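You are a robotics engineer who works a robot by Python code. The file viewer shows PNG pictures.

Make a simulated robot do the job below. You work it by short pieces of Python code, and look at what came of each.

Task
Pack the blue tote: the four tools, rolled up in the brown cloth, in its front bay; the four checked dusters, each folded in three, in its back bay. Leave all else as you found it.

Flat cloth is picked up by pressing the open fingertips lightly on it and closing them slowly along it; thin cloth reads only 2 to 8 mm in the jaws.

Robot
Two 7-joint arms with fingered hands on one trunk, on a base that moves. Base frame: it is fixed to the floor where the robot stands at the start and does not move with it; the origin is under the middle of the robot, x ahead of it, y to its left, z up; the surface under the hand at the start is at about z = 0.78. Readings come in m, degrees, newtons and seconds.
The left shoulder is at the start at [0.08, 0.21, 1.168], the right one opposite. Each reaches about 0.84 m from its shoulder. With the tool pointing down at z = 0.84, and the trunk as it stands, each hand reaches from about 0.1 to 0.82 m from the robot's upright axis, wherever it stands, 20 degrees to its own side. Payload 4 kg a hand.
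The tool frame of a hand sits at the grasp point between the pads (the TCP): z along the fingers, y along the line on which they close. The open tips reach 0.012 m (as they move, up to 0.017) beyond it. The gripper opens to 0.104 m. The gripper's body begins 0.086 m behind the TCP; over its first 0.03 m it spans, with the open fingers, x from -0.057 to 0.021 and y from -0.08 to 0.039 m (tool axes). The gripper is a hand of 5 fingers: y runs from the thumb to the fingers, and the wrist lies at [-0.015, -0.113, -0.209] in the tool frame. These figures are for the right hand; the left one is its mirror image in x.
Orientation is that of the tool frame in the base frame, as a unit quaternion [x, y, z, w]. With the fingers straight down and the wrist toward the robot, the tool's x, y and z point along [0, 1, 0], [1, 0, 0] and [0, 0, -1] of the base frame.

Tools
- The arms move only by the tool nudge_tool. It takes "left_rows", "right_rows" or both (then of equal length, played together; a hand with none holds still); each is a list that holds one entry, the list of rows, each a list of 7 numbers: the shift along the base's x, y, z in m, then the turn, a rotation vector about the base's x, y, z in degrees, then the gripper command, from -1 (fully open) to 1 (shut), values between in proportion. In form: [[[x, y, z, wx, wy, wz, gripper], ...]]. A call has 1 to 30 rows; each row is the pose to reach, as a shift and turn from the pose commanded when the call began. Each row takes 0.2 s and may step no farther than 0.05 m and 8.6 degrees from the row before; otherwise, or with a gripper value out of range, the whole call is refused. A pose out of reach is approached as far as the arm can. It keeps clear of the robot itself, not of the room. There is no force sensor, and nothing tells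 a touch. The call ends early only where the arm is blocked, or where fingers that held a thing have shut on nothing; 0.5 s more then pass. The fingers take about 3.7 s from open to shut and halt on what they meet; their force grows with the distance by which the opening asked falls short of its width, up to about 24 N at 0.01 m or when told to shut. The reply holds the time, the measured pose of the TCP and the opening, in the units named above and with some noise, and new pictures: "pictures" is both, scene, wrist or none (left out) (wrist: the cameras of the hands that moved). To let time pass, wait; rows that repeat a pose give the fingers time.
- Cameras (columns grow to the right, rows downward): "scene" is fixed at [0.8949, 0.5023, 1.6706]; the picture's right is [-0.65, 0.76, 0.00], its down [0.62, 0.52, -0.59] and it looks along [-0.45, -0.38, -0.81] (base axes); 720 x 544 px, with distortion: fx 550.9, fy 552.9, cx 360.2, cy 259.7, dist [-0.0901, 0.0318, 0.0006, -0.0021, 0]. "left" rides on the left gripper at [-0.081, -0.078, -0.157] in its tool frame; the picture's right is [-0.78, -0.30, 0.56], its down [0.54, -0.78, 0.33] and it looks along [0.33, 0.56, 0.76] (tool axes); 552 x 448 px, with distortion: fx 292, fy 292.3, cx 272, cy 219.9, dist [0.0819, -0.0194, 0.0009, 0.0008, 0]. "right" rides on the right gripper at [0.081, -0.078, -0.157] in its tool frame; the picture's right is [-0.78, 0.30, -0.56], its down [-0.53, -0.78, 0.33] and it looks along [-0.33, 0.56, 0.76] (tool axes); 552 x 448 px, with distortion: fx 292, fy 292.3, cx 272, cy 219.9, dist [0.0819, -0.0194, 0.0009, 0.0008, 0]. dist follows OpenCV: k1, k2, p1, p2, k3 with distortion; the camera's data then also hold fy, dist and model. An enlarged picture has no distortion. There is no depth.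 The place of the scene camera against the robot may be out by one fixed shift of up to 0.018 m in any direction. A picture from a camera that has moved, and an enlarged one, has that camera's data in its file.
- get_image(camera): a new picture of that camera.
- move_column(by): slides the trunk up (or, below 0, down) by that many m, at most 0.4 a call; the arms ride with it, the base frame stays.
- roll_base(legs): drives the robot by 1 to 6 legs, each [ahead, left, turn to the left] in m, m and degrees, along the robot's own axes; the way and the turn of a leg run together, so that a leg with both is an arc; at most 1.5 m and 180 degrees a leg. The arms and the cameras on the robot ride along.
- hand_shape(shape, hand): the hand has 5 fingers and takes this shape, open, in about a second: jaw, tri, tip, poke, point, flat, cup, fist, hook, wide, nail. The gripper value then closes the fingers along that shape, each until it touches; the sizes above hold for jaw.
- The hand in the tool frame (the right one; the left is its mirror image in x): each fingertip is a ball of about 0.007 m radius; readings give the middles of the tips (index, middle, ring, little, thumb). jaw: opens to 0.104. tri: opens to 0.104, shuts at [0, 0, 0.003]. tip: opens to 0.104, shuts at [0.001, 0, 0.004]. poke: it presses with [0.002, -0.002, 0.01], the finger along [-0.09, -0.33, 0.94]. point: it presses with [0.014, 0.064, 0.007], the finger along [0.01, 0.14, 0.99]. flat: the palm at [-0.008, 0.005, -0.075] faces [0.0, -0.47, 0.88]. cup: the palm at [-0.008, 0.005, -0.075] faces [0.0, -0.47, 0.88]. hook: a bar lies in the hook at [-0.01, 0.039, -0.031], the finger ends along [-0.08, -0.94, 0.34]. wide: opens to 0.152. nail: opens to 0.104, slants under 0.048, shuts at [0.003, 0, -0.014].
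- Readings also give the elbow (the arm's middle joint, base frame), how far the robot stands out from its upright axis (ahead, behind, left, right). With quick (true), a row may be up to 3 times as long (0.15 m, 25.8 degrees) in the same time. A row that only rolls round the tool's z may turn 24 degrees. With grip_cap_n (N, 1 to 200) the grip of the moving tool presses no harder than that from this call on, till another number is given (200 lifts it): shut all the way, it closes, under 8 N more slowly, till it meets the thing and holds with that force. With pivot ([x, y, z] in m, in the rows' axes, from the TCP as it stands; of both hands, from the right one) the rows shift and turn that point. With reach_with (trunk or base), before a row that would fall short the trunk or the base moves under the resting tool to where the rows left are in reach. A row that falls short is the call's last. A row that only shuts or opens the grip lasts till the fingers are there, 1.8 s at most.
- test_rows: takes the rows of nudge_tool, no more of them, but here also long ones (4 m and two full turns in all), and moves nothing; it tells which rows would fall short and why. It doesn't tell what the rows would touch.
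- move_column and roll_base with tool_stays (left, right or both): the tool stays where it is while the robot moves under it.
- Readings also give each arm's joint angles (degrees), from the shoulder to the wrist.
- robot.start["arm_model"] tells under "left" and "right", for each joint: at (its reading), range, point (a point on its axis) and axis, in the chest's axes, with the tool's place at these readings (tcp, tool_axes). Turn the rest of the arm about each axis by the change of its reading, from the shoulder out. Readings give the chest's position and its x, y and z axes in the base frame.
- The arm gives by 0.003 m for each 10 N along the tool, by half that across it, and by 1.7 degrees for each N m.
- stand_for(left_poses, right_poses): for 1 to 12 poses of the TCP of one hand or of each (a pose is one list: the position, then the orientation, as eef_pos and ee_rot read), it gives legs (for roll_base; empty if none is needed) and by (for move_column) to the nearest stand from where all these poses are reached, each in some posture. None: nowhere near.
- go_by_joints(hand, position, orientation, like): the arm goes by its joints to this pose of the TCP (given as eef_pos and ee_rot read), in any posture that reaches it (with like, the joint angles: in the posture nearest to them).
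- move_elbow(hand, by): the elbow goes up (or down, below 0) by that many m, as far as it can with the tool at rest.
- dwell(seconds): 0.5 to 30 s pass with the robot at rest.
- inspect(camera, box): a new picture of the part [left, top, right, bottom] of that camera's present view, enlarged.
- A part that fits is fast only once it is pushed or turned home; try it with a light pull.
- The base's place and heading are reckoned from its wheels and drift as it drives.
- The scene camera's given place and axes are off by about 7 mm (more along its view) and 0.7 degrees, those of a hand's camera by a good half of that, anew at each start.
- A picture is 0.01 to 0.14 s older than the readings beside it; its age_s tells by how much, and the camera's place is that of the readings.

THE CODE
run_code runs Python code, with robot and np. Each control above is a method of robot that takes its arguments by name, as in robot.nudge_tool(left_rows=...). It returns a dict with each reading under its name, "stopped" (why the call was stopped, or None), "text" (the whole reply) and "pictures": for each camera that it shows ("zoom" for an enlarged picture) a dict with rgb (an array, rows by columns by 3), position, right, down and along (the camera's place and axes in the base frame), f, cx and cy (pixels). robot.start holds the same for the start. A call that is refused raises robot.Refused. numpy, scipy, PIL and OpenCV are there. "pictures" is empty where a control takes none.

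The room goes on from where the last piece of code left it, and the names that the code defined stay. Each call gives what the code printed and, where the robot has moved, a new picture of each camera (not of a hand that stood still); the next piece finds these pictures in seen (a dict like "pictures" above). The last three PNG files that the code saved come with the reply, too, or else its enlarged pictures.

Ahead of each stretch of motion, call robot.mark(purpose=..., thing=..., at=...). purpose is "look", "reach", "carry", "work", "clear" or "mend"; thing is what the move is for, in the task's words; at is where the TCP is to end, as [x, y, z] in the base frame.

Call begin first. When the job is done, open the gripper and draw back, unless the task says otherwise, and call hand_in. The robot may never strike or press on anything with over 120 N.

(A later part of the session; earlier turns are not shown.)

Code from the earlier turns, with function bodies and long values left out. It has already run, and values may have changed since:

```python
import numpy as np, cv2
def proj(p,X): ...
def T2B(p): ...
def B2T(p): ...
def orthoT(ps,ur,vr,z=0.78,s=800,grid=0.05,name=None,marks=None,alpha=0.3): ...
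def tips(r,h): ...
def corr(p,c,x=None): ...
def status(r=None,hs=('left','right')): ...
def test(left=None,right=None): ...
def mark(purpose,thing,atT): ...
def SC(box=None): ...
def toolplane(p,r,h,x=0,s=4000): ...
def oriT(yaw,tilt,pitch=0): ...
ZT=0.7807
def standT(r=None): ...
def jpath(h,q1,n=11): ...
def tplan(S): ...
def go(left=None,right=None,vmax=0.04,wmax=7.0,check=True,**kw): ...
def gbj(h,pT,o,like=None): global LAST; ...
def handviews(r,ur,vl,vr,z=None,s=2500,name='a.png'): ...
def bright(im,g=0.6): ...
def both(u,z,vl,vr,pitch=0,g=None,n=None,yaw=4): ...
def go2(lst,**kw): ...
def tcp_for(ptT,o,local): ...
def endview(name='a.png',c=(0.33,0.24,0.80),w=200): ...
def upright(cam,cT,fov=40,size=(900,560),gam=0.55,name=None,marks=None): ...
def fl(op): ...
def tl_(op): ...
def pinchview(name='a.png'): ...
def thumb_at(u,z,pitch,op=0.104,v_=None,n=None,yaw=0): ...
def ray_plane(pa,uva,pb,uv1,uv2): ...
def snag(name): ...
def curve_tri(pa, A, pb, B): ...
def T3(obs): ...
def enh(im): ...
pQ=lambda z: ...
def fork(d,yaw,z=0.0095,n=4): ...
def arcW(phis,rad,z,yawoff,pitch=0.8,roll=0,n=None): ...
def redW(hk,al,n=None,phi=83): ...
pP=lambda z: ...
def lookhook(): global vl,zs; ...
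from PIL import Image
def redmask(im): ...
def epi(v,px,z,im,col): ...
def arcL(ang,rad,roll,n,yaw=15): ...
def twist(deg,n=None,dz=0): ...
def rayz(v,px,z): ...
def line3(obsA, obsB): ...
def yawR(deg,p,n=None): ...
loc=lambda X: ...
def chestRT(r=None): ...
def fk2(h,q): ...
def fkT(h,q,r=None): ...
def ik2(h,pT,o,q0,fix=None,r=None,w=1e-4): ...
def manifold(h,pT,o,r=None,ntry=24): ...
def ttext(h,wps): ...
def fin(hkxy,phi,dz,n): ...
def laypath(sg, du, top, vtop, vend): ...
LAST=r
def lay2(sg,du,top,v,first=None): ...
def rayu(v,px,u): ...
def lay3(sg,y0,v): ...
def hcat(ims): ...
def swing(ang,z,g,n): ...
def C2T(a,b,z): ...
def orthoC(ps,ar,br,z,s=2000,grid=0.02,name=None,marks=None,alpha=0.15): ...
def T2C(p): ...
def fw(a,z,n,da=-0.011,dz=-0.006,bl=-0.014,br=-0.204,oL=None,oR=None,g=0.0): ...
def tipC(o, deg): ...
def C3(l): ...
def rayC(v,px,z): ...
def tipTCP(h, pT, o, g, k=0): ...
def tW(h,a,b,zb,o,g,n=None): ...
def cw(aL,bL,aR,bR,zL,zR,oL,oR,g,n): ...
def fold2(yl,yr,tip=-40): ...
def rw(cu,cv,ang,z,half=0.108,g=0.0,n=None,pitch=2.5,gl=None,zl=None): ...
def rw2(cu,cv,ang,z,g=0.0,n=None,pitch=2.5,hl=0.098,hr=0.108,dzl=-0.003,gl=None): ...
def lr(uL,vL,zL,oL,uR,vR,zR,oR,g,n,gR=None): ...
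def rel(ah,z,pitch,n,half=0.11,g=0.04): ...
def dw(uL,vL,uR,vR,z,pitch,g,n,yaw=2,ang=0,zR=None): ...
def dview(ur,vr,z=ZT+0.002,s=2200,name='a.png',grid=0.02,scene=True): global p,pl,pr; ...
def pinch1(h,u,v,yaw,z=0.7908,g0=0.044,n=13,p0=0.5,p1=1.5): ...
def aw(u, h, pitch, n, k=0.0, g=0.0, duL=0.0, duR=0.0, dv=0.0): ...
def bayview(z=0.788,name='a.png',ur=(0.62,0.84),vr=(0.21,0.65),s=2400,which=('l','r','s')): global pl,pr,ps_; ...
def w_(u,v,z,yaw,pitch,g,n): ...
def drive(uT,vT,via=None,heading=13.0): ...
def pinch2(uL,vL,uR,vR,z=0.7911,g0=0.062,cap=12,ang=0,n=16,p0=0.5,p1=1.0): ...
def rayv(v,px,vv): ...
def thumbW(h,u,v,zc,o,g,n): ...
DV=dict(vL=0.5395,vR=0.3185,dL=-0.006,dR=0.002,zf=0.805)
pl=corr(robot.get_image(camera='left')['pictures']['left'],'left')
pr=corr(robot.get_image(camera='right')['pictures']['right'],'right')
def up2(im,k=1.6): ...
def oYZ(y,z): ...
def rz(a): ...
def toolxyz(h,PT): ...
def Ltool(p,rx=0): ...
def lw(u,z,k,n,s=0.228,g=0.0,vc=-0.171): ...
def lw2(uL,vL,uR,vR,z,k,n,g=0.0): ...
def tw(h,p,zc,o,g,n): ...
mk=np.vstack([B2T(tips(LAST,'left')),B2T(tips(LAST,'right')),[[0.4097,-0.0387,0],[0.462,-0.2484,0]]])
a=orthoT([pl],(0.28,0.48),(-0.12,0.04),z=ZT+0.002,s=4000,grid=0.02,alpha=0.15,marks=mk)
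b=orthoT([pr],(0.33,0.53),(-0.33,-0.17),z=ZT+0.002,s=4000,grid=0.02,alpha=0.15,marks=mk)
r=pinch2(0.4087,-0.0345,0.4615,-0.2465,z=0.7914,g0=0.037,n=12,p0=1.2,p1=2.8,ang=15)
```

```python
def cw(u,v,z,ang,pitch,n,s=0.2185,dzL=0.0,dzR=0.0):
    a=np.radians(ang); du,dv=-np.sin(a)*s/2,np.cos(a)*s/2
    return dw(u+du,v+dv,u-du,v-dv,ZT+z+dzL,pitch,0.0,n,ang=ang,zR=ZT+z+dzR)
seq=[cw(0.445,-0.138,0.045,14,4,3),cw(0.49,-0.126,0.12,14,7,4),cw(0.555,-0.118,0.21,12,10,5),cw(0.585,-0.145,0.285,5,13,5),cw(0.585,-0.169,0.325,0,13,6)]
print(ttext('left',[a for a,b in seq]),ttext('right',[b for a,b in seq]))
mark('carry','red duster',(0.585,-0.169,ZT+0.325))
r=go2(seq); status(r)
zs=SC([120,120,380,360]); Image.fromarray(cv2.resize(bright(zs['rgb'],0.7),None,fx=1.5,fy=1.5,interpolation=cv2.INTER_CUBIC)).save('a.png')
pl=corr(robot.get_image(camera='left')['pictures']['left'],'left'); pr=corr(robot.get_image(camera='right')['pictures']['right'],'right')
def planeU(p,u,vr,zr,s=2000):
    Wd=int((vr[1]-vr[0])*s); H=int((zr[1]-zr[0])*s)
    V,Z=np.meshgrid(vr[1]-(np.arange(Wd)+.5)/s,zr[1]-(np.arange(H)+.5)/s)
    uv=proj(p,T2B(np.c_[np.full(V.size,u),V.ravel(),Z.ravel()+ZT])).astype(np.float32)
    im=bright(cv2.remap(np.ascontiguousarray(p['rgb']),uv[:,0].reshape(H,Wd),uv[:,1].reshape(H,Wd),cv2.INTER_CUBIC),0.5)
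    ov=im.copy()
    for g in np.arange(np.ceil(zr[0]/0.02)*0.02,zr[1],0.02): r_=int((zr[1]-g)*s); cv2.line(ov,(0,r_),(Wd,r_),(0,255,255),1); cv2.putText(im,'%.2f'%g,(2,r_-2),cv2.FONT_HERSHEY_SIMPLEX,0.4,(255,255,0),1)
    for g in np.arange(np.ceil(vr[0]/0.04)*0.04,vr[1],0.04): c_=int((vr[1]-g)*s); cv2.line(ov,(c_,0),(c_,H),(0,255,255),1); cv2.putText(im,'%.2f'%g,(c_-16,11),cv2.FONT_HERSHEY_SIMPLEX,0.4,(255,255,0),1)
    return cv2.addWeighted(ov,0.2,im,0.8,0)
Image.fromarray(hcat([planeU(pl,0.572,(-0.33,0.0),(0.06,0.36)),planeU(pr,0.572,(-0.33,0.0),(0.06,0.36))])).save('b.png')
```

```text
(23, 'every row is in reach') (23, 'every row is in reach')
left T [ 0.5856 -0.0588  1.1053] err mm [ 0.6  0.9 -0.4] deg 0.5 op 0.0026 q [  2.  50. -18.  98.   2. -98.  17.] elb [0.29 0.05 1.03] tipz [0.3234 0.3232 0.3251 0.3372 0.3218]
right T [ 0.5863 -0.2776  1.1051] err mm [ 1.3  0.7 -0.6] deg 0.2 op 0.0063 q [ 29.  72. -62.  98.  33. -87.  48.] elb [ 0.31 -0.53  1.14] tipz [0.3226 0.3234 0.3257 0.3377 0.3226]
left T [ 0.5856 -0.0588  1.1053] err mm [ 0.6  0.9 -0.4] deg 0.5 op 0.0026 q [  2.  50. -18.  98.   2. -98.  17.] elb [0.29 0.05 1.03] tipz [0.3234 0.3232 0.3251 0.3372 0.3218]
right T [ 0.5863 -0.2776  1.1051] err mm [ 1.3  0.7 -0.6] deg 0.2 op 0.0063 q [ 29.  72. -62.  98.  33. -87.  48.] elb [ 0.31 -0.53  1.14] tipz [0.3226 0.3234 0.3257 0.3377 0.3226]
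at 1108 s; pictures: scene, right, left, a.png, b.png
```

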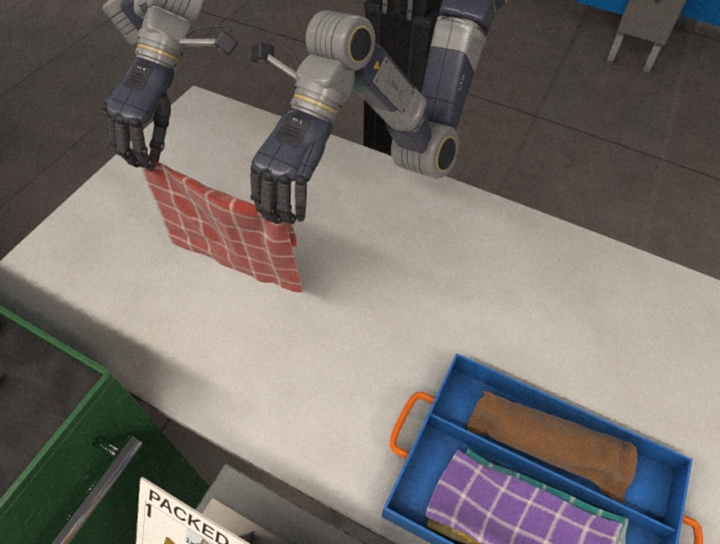

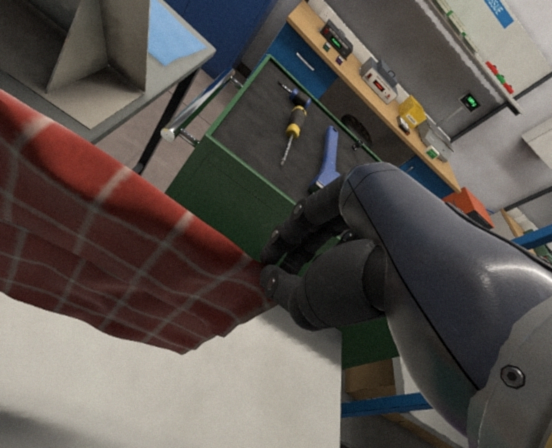

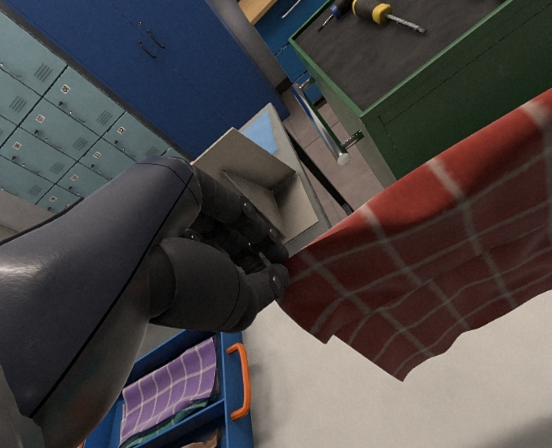

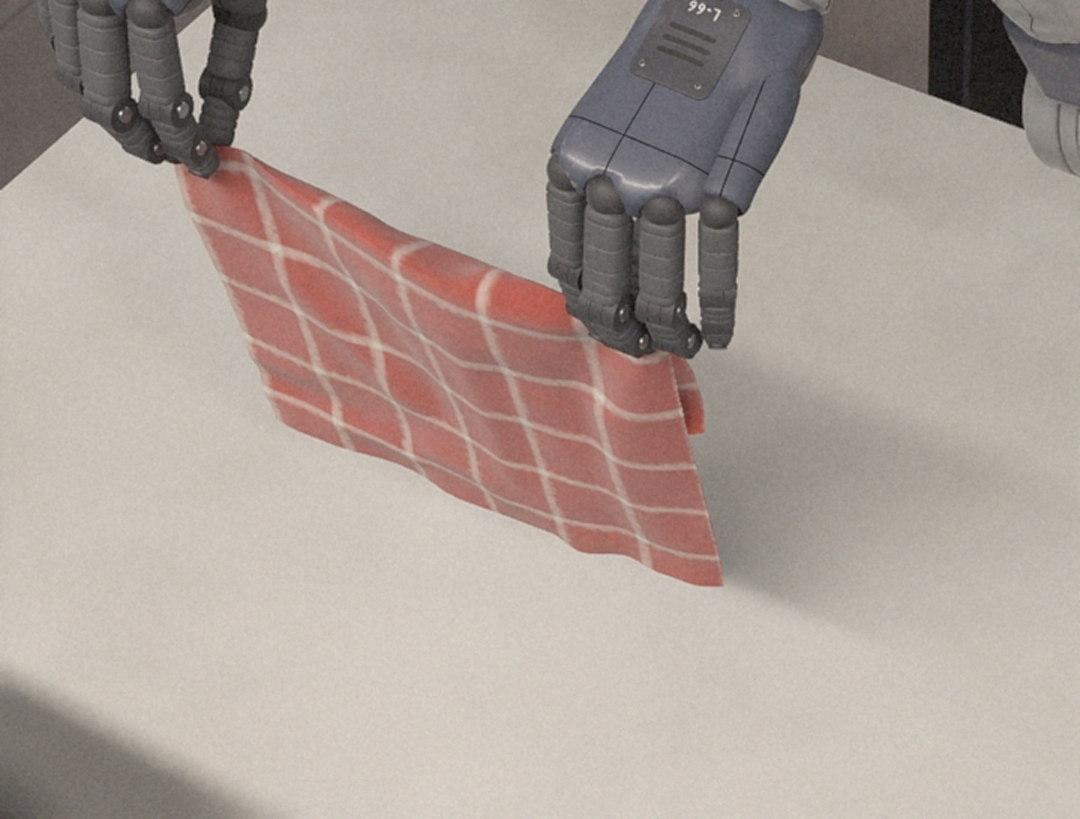

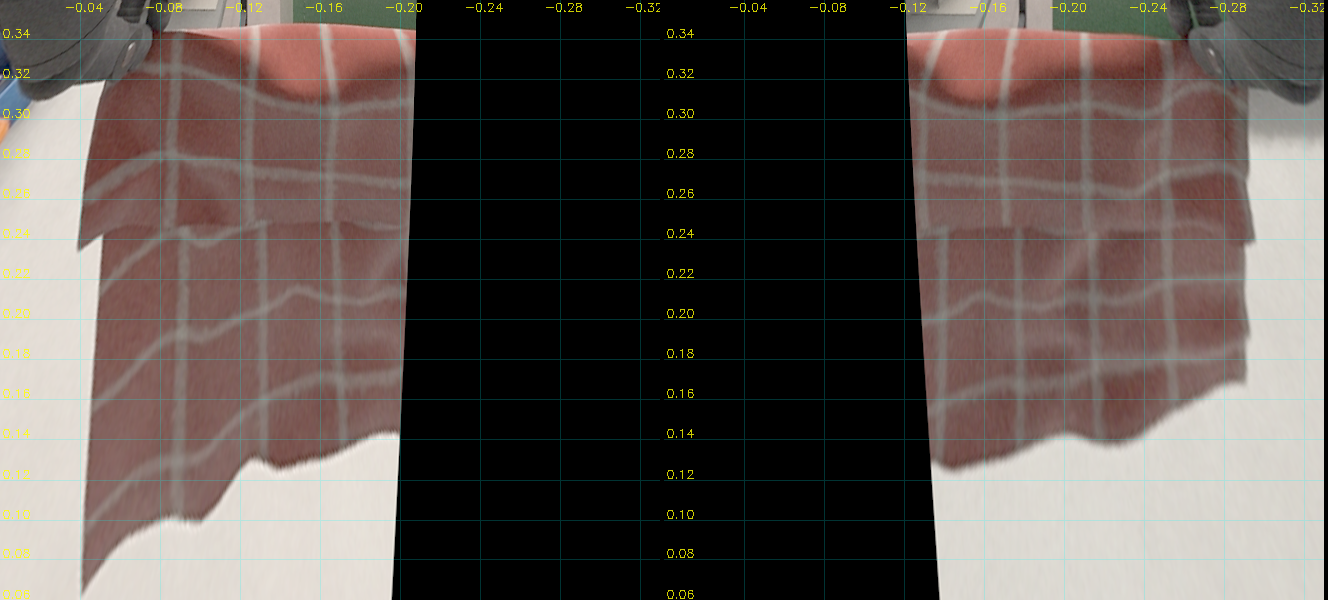

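```python
import time
time.sleep(2.0)
zs=SC([130,140,330,320]); zl=corr(robot.inspect(camera='left',box=[260,230,480,410])['pictures']['zoom'],'left'); zr=corr(robot.inspect(camera='right',box=[90,220,310,400])['pictures']['zoom'],'right')
Image.fromarray(cv2.resize(bright(zs['rgb'],0.7),None,fx=1.5,fy=1.5,interpolation=cv2.INTER_CUBIC)).save('a.png')
Image.fromarray(bright(np.hstack([zl['rgb'],zr['rgb']]),0.5)).save('b.png')
```

```text
at 1108 s; pictures: a.png, b.png
```

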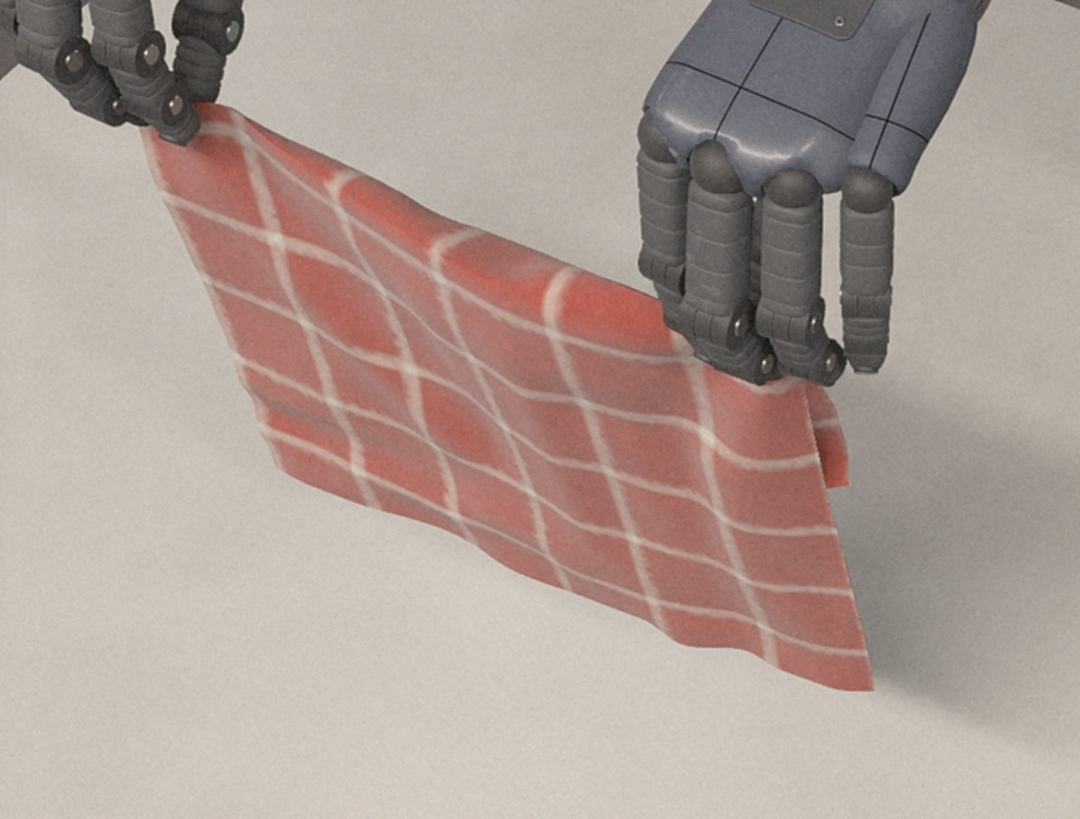

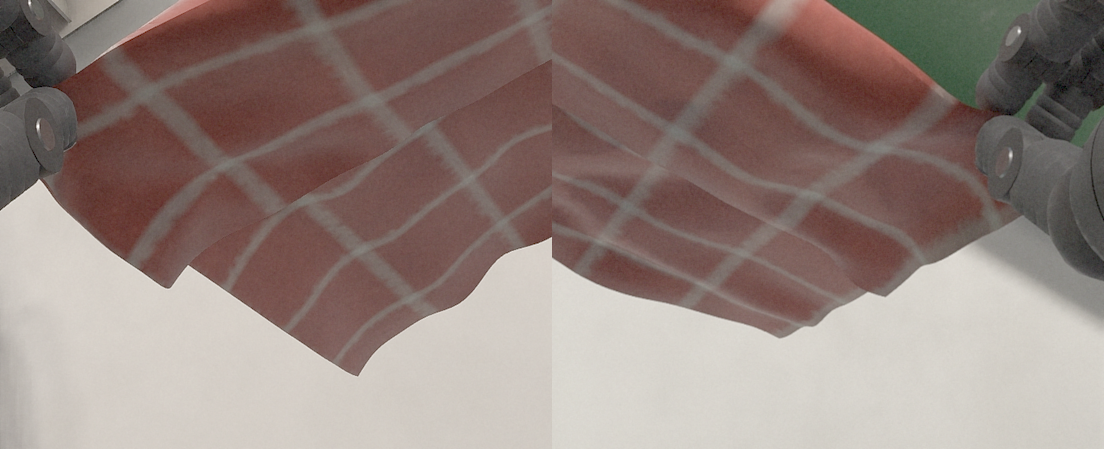

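```python
print('D',T3([(zs,(873/1.5,689/1.5)),(zl,(358,376))]))
print('C',T3([(zs,(279/1.5,467/1.5)),(zr,(780-552,338))]))
print('E',T3([(zs,(849/1.5,485/1.5)),(zl,(167,288))]))
print('s1',T3([(zs,(776/1.5,666/1.5)),(zl,(427,313))]),'s5',T3([(zs,(378/1.5,509/1.5)),(zr,(686-552,309))]))
for u in (0.57,0.58,0.59): print(u,'B',(rayu(zr,(885-552,296),u)-[0,0,ZT]).round(4))
print(DV)
```

```text
D (array([ 0.5627, -0.0472,  0.0938]), array([0.0021, 0.0021]))
C (array([ 0.5917, -0.3077,  0.1099]), array([0.0022, 0.0022]))
E (array([ 0.5698, -0.0388,  0.237 ]), array([0.0015, 0.0015]))
s1 (array([ 0.5725, -0.0851,  0.0964]), array([0.0023, 0.0023])) s5 (array([ 0.5872, -0.2642,  0.1035]), array([0.0028, 0.0028]))
0.57 B [ 0.57   -0.2942  0.2438]
0.58 B [ 0.58   -0.3035  0.2226]
0.59 B [ 0.59   -0.3128  0.2015]
{'vL': 0.532, 'vR': 0.311, 'dL': -0.004, 'dR': 0.0, 'zf': 0.805}
at 1108 s; pictures: none, as the robot has not moved
```

```python
mark('carry','red duster',(0.61,0.426,ZT+0.325))
r=drive(0.025,0.426)
pl=corr(robot.get_image(camera='left')['pictures']['left'],'left'); pr=corr(robot.get_image(camera='right')['pictures']['right'],'right')
ps_=SC([380,330,700,544])
ims=[orthoT([q_],(0.48,0.86),(0.19,0.67),z=0.842,s=1500,grid=0.02,alpha=0.15) for q_ in (pl,pr,ps_)]
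Image.fromarray(bright(hcat(ims),0.7)).save('a.png')
Image.fromarray(cv2.resize(bright(ps_['rgb'],0.8),None,fx=1.5,fy=1.5,interpolation=cv2.INTER_CUBIC)).save('b.png')
```

```text
left T [0.6096 0.5245 1.106 ] err mm [0. 0. 0.] deg 0.0 op 0.0026 q [  2.  50. -18.  98.   2. -98.  17.] elb [0.32 0.63 1.03] tipz [0.3241 0.3239 0.3259 0.3381 0.3224]
right T [0.6099 0.306  1.1054] err mm [0. 0. 0.] deg 0.0 op 0.0063 q [ 29.  72. -62.  98.  33. -87.  48.] elb [0.33 0.05 1.14] tipz [0.3229 0.3237 0.3261 0.3381 0.3229]
None [0.0215 0.4162] [-0.076, 0.406, 12.1]
at 1113 s; pictures: scene, right, left, b.png
```

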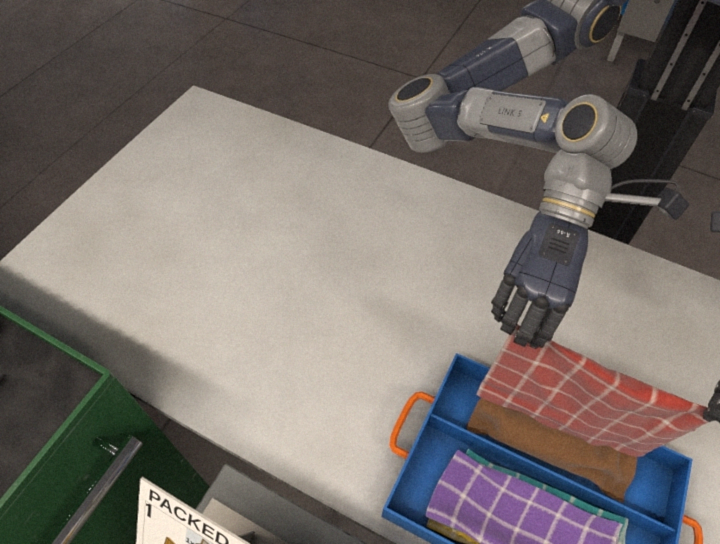

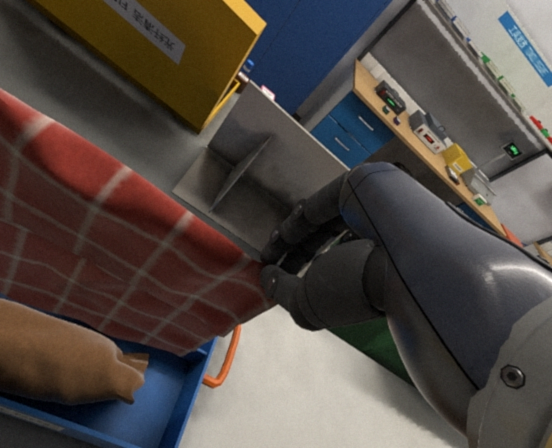

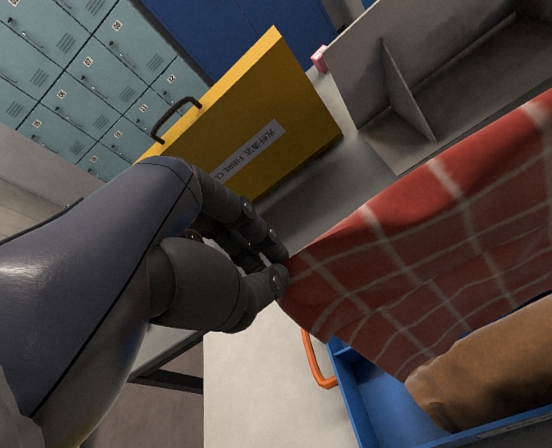

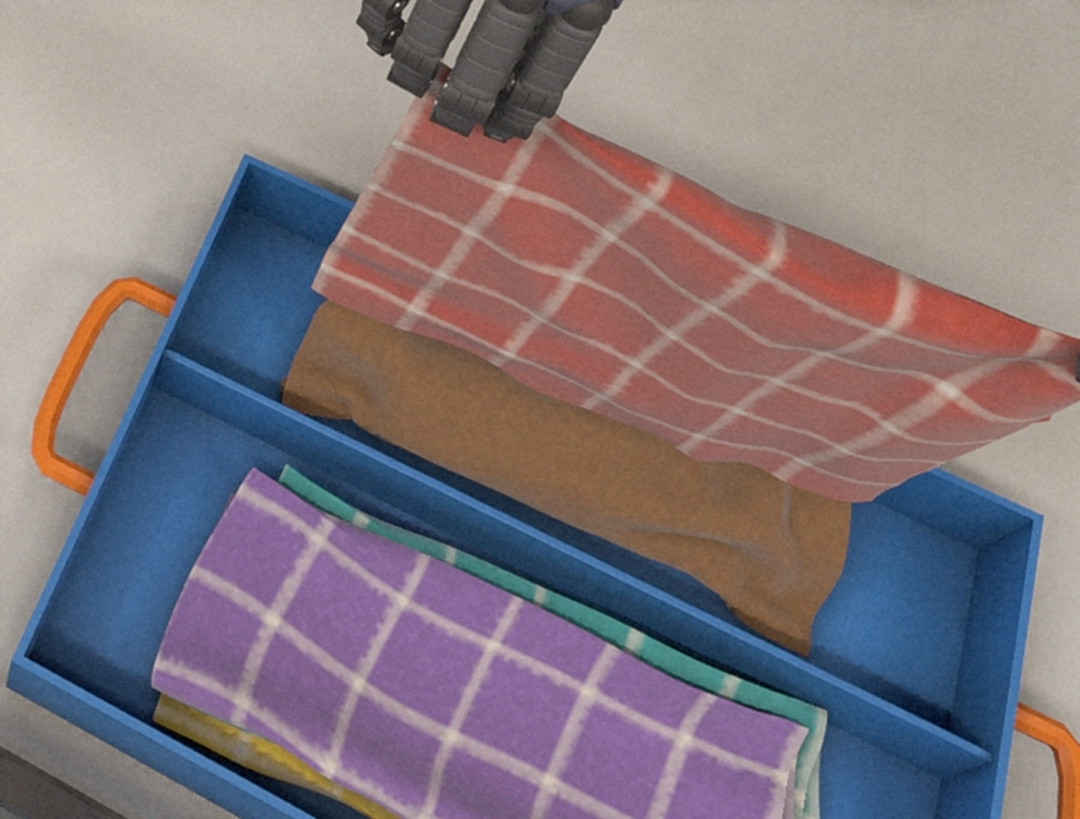

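View a.png

```text
The path a.png is not an absolute path, it should start with `/`. Maybe you meant /a.png?
```

```python
ims=[orthoT([q_],(0.48,0.86),(0.19,0.67),z=0.842,s=2000,grid=0.02,alpha=0.15) for q_ in (pl,pr)]
a=np.hstack([ims[0][:,:480],ims[1][:,480:]])
b=orthoT([ps_],(0.48,0.86),(0.19,0.67),z=0.842,s=2000,grid=0.02,alpha=0.15)
Image.fromarray(bright(a,0.7)).save('c.png'); Image.fromarray(bright(b,0.7)).save('d.png')
```

```text
at 1113 s; pictures: c.png, d.png
```

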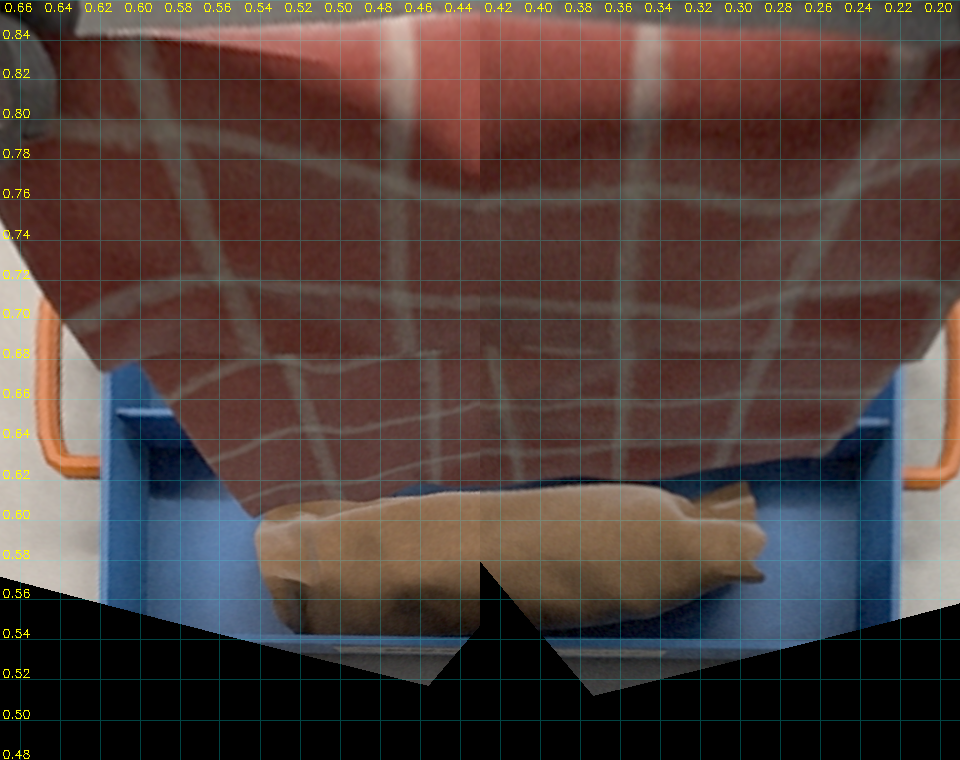

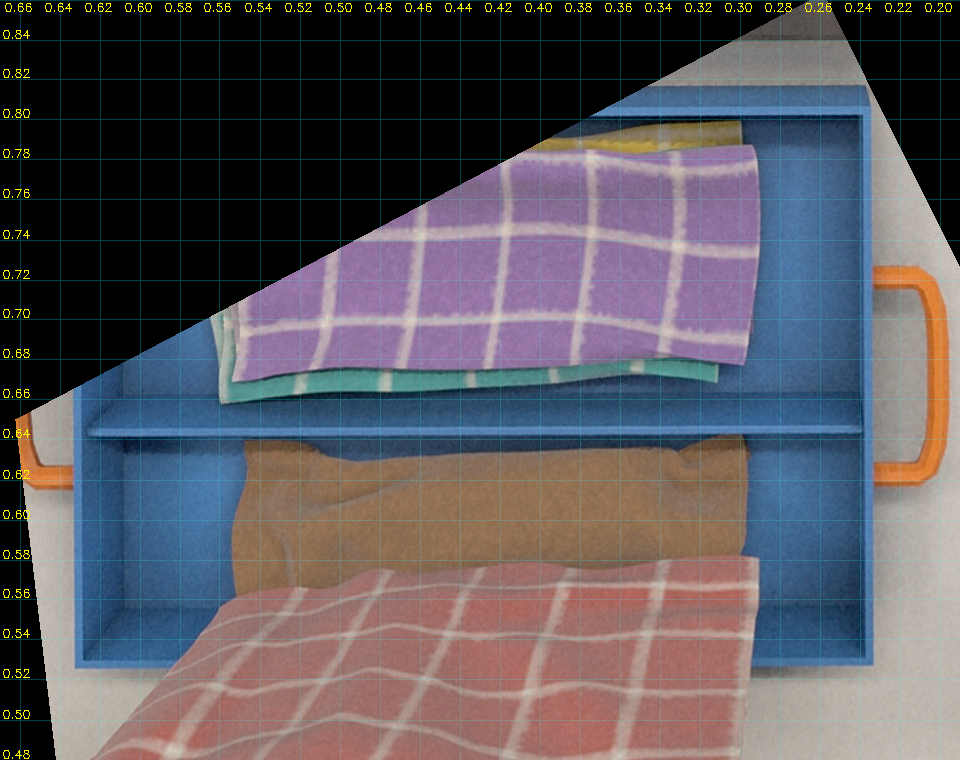

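```python
DV=dict(vL=0.5238,vR=0.3053,dL=-0.008,dR=0.006,zf=0.814)
seq=[aw(0.650,0.29,13,5,duL=0.006),aw(0.675,0.272,13,5,duL=0.012),aw(0.682,0.243,13,6,duL=0.014)]
full=seq+[aw(0.70,0.21,14,4,duL=0.008),aw(0.79,0.126,20,8),aw(0.796,0.109,20,3),aw(0.74,0.058,7,5,k=0.4),aw(0.686,0.022,-6,5,k=1)]
print(ttext('left',[a for a,b in full]),ttext('right',[b for a,b in full]))
mark('work','red duster',(0.686,0.4145,0.836))
r=go2(seq); status(r)
time.sleep(1.5)
def look3():
    global zs,zl,zr
    zs=SC([400,370,680,544]); zl=corr(robot.inspect(camera='left',box=[290,250,540,448])['pictures']['zoom'],'left'); zr=corr(robot.inspect(camera='right',box=[12,250,262,448])['pictures']['zoom'],'right')
    Image.fromarray(cv2.resize(bright(zs['rgb'],0.75),None,fx=1.5,fy=1.5,interpolation=cv2.INTER_CUBIC)).save('a.png')
    Image.fromarray(cv2.resize(bright(np.hstack([zl['rgb'],zr['rgb']]),0.55),None,fx=1.5,fy=1.5,interpolation=cv2.INTER_CUBIC)).save('b.png')
look3()
```

```text
(41, 'every row is in reach') (41, 'every row is in reach')
left T [0.6962 0.5234 1.0649] err mm [ 0.2 -0.4 -0.1] deg 0.2 op 0.0026 q [  1.  54. -17.  78.   3. -80.  15.] elb [0.33 0.63 1.04] tipz [0.283  0.2828 0.2848 0.297  0.2813]
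right T [0.681  0.3042 1.0518] err mm [-1.  -1.1  0.8] deg 0.0 op 0.0063 q [ 25.  69. -65.  81.  30. -72.  44.] elb [0.34 0.07 1.12] tipz [0.2693 0.2701 0.2725 0.2845 0.2693]
left T [0.6962 0.5234 1.0649] err mm [ 0.2 -0.4 -0.1] deg 0.2 op 0.0026 q [  1.  54. -17.  78.   3. -80.  15.] elb [0.33 0.63 1.04] tipz [0.283  0.2828 0.2848 0.297  0.2813]
right T [0.681  0.3042 1.0518] err mm [-1.  -1.1  0.8] deg 0.0 op 0.0063 q [ 25.  69. -65.  81.  30. -72.  44.] elb [0.34 0.07 1.12] tipz [0.2693 0.2701 0.2725 0.2845 0.2693]
at 1117 s; pictures: scene, right, left, a.png, b.png
```

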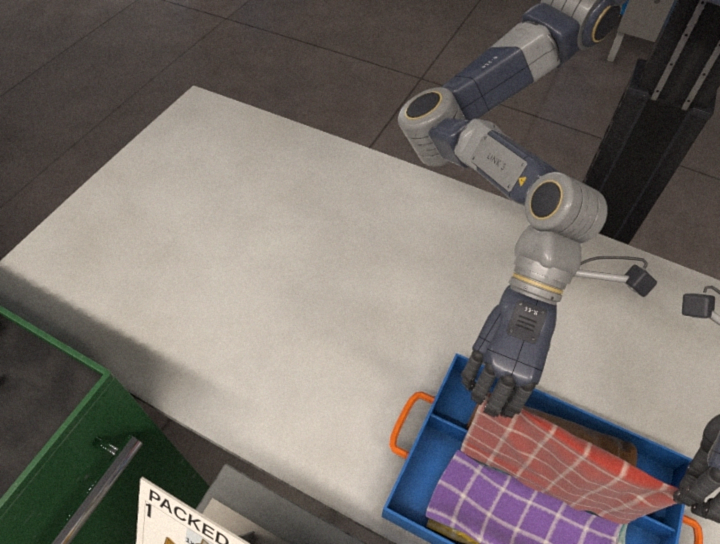

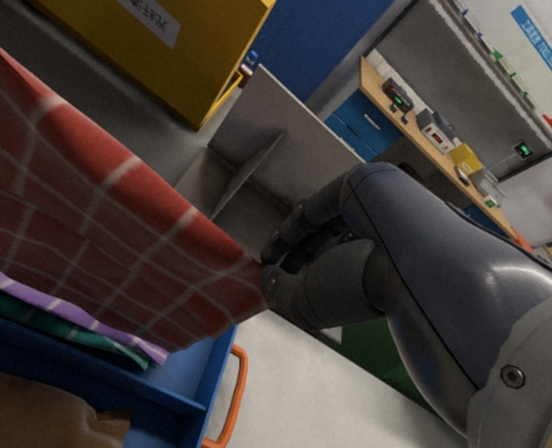

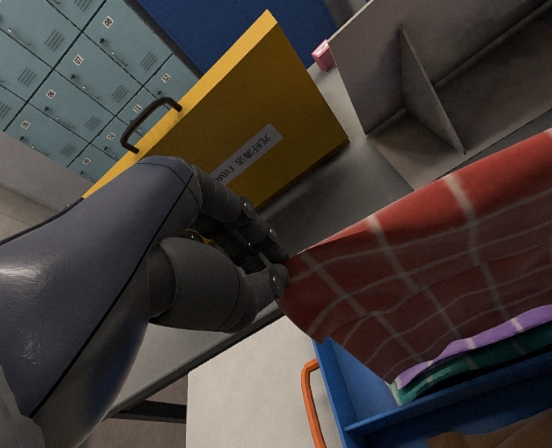

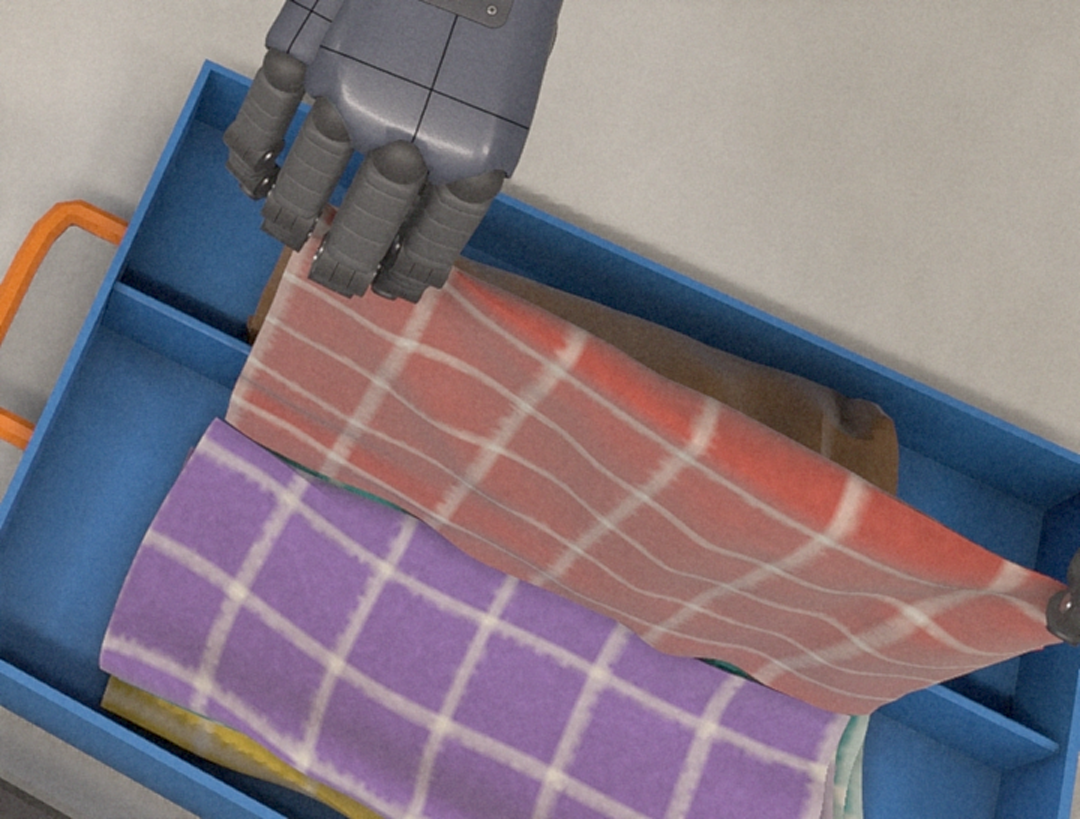

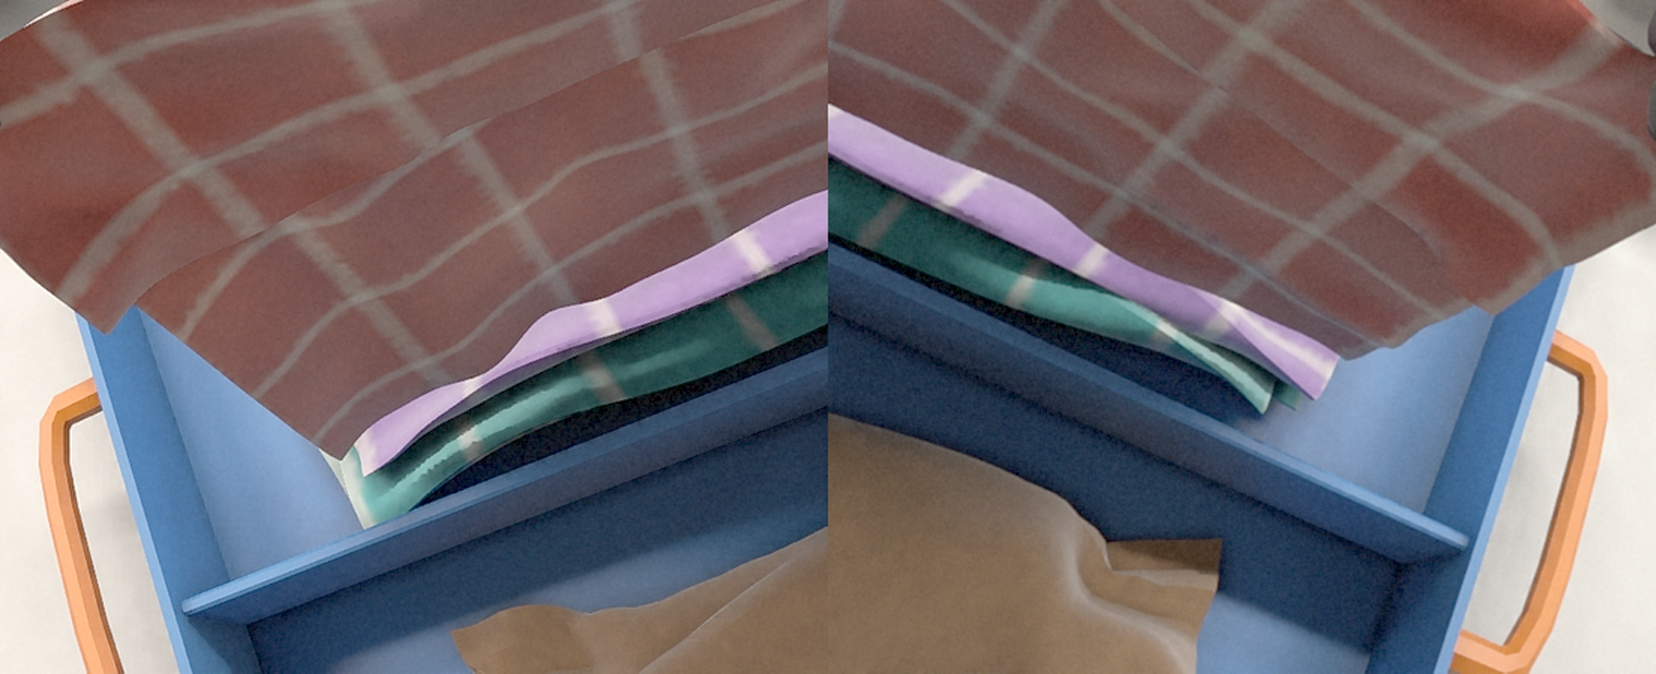

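```python
k=1.5
a1=rayz(zs,(1055/k,748/k),0.835); b1=rayz(zl,(186/k,607/k),0.835); a2=rayz(zs,(116/k,287/k),0.835); b2=rayz(zr,((1466-828)/k,541/k),0.835)
print(a1.round(4),b1.round(4),a2.round(4),b2.round(4)); off=((b1-a1)+(b2-a2))/2; print(off)
def shf(p,off): q=dict(p); q['position']=np.array(p['position'])+T2B(off); return q
zs_=shf(zs,off)
def tt(n,a,cam,b): X,res=T3([(zs_,np.array(a)/k),(cam,np.array(b)/k)]); print(n,X+[0,0,ZT],res)
tt('D',(868,714),zl,(343,459)); tt('C',(226,420),zr,(1346-828,360))
tt('red s1',(765,685),zl,(437,385)); tt('red s2',(648,645),zl,(572,302)); tt('red s5',(325,474),zr,(1222-828,300)); tt('red s4',(438,526),zr,(1083-828,243))
tt('pur R corner',(218,418),zr,(1320-828,400)); tt('pur L corner',(838,717),zl,(364,475)); tt('pur s',(625,628),zl,(612,330)); tt('pur s',(412,518),zr,(1085-828,272)); tt('pur s',(514,578),zr,(952-828,200))
```

```text
[0.6414 0.6282 0.835 ] [0.6562 0.6132 0.835 ] [0.6434 0.2397 0.835 ] [0.6515 0.2227 0.835 ]
[ 0.0115 -0.016   0.    ]
D [0.6753 0.5454 0.8378] [0.0002 0.0002]
C [0.6854 0.2858 0.8356] [0.0011 0.0011]
red s1 [0.6832 0.5086 0.8369] [0.0001 0.0001]
red s2 [0.6893 0.4636 0.8355] [0.0015 0.0015]
red s5 [0.6861 0.3303 0.8329] [0.0007 0.0007]
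red s4 [0.6838 0.3767 0.8327] [0.002 0.002]
pur R corner [0.6782 0.2827 0.8136] [0.0015 0.0015]
pur L corner [0.6739 0.5448 0.816 ] [0.0021 0.0021]
pur s [0.6822 0.4583 0.8201] [0.0006 0.0006]
pur s [0.681  0.3695 0.8184] [0.0006 0.0006]
pur s [0.6837 0.4136 0.8172] [0.0008 0.0008]
at 1117 s; pictures: none, as the robot has not moved
```

```python
DV['zf']=0.820
r=go2([aw(0.685,0.225,13,3,duL=0.013),aw(0.700,0.21,14,3,duL=0.009),aw(0.718,0.193,15,3,duL=0.004),aw(0.738,0.174,16,3,duL=0.002)]); status(r)
look3()
```

```text
left T [0.7395 0.5236 1.002 ] err mm [-0.5 -0.2  0. ] deg 0.2 op 0.0026 q [  0.  50. -18.  66.   1. -63.  16.] elb [0.32 0.63 1.03] tipz [0.2205 0.2203 0.2222 0.2345 0.2183]
right T [0.7375 0.3045 0.9882] err mm [-0.5 -0.8  0.2] deg 0.2 op 0.0063 q [ 20.  66. -67.  65.  25. -56.  43.] elb [0.34 0.09 1.11] tipz [0.2062 0.2069 0.2091 0.2209 0.2055]
left T [0.7395 0.5236 1.002 ] err mm [-0.5 -0.2  0. ] deg 0.2 op 0.0026 q [  0.  50. -18.  66.   1. -63.  16.] elb [0.32 0.63 1.03] tipz [0.2205 0.2203 0.2222 0.2345 0.2183]
right T [0.7375 0.3045 0.9882] err mm [-0.5 -0.8  0.2] deg 0.2 op 0.0063 q [ 20.  66. -67.  65.  25. -56.  43.] elb [0.34 0.09 1.11] tipz [0.2062 0.2069 0.2091 0.2209 0.2055]
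at 1120 s; pictures: scene, right, left, a.png, b.png
```

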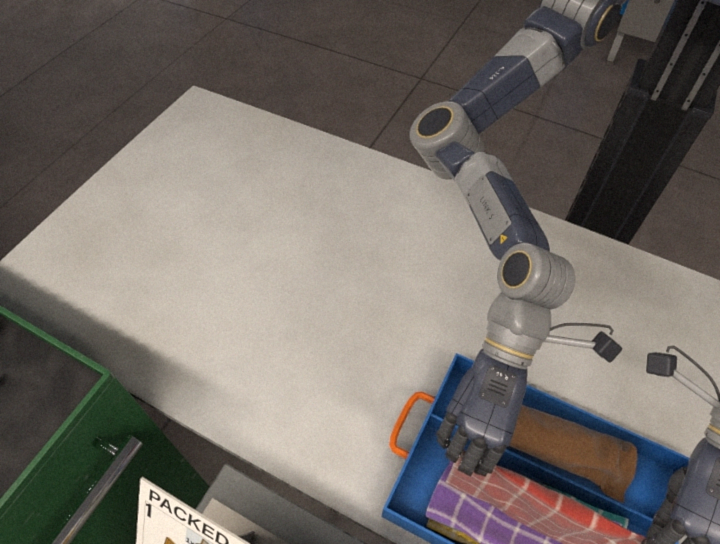

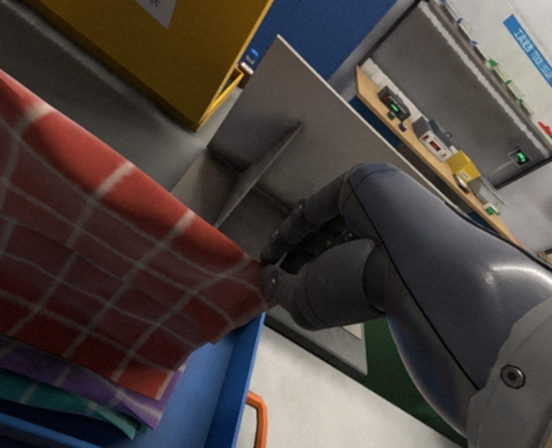

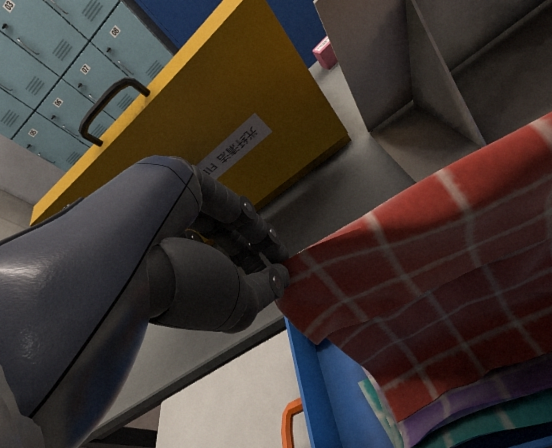

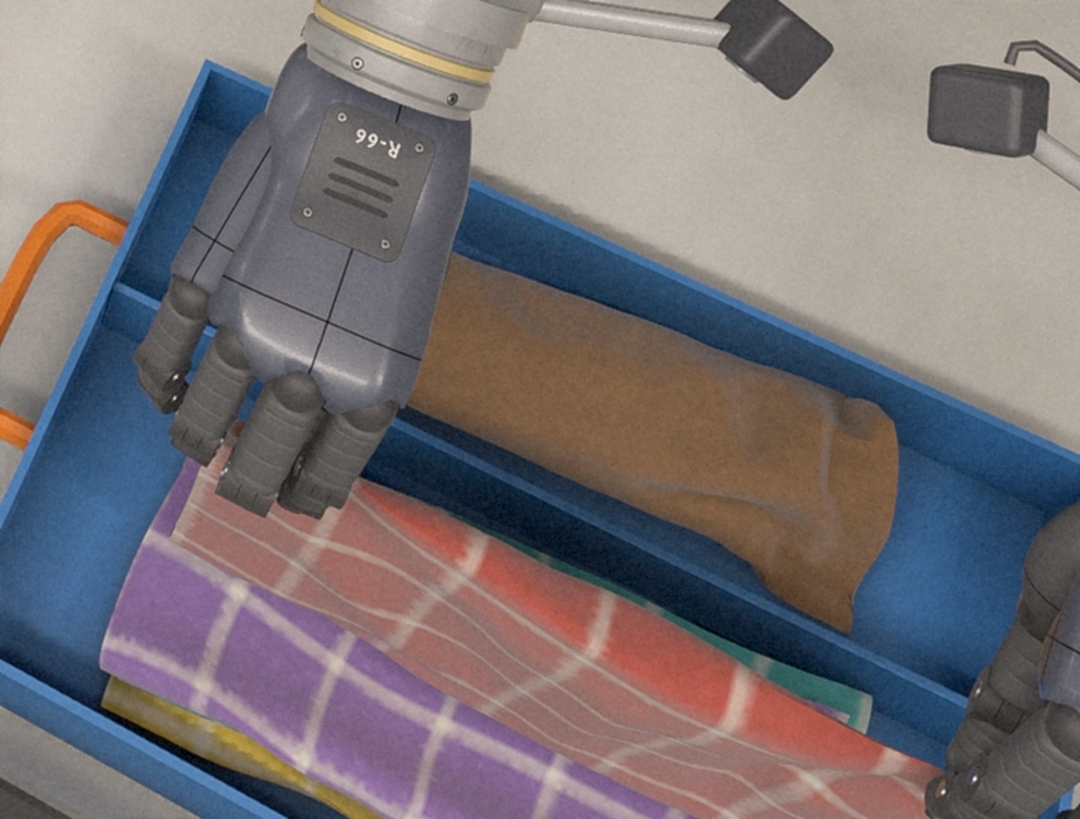

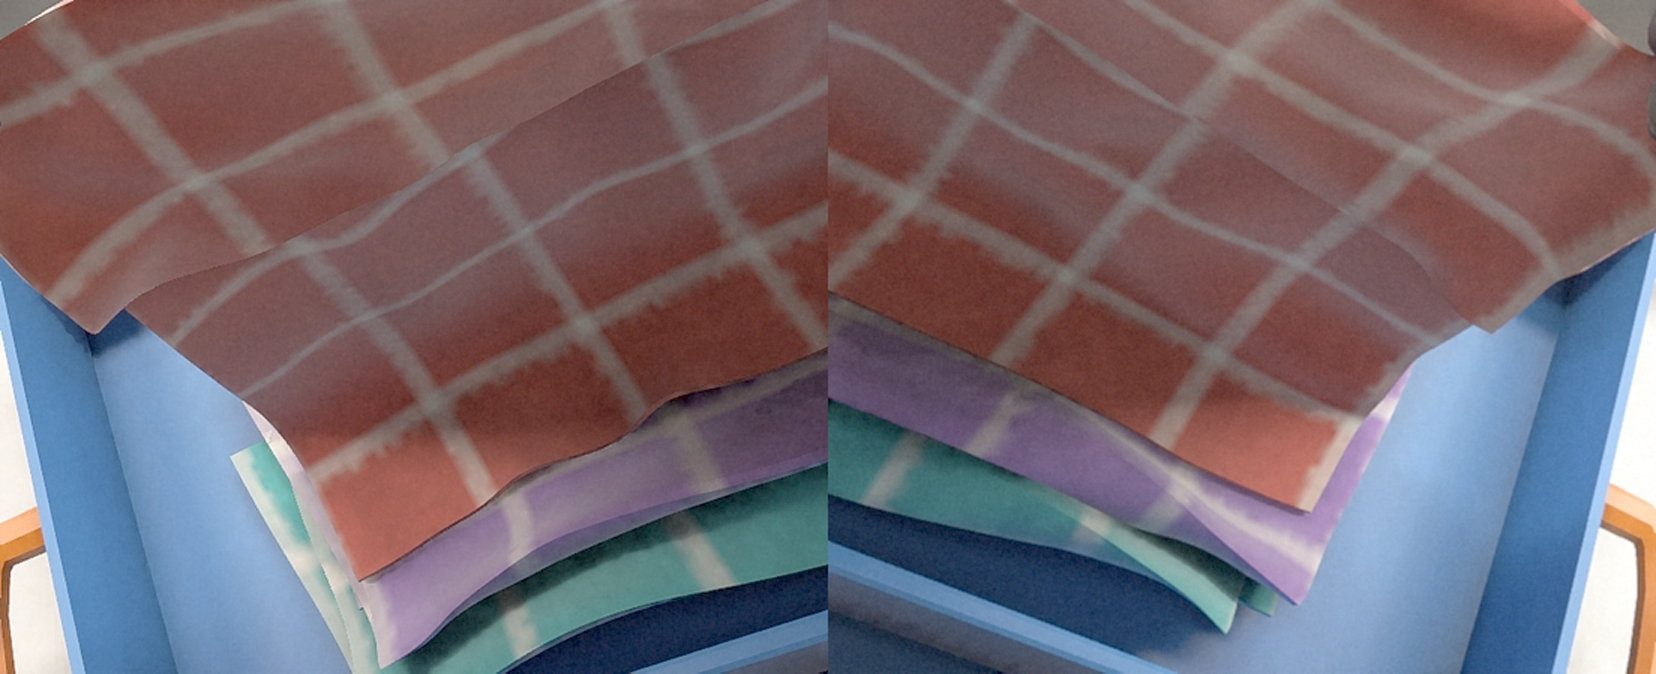

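```python
for n,cam,px in [('D',zl,(361,580)),('s1',zl,(490,500)),('s2',zl,(645,418)),('s4',zr,(1003-828,365)),('s5',zr,(1168-828,447)),('C',zr,(1310-828,512))]:
    print(n,rayz(cam,np.array(px)/1.5,0.823).round(4))
```

```text
D [0.6896 0.5409 0.823 ]
s1 [0.6948 0.5029 0.823 ]
s2 [0.698  0.4619 0.823 ]
s4 [0.6965 0.3755 0.823 ]
s5 [0.6945 0.3323 0.823 ]
C [0.6937 0.2922 0.823 ]
at 1120 s; pictures: none, as the robot has not moved
```

```python
seq=[aw(0.770,0.150,19,4),aw(0.796,0.129,22,4),aw(0.802,0.114,22,3),aw(0.793,0.102,21,3,k=0.05),aw(0.744,0.061,8,7,k=0.4),aw(0.699,0.031,-3,6,k=0.85),aw(0.687,0.022,-6,3,k=1)]
tl,tr=ttext('left',[a for a,b in seq]),ttext('right',[b for a,b in seq]); print(tl,tr)
if 'every row' in tl[1] and 'every row' in tr[1]:
    r=go2(seq); status(r)
    zs=SC([400,370,680,544]); Image.fromarray(cv2.resize(bright(zs['rgb'],0.75),None,fx=1.5,fy=1.5,interpolation=cv2.INTER_CUBIC)).save('a.png'); pinchview('b.png')
```

```text
(30, 'every row is in reach') (30, 'every row is in reach')
left T [0.6832 0.523  0.8416] err mm [ 0.2 -0.8 -0.4] deg 0.3 op 0.0026 q [ -2.  46. -16.  50.   4. -65.  14.] elb [0.3  0.62 1.02] tipz [0.0564 0.0577 0.0607 0.0727 0.059 ]
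right T [0.697  0.3049 0.8423] err mm [-0.  -0.4  0.3] deg 0.3 op 0.0059 q [ 12.  61. -67.  44.  38. -56.  32.] elb [0.34 0.13 1.09] tipz [0.0566 0.0581 0.0612 0.0734 0.0611]
left T [0.6832 0.523  0.8416] err mm [ 0.2 -0.8 -0.4] deg 0.3 op 0.0026 q [ -2.  46. -16.  50.   4. -65.  14.] elb [0.3  0.62 1.02] tipz [0.0564 0.0577 0.0607 0.0727 0.059 ]
right T [0.697  0.3049 0.8423] err mm [-0.  -0.4  0.3] deg 0.3 op 0.0059 q [ 12.  61. -67.  44.  38. -56.  32.] elb [0.34 0.13 1.09] tipz [0.0566 0.0581 0.0612 0.0734 0.0611]
at 1127 s; pictures: scene, right, left, a.png, b.png
```

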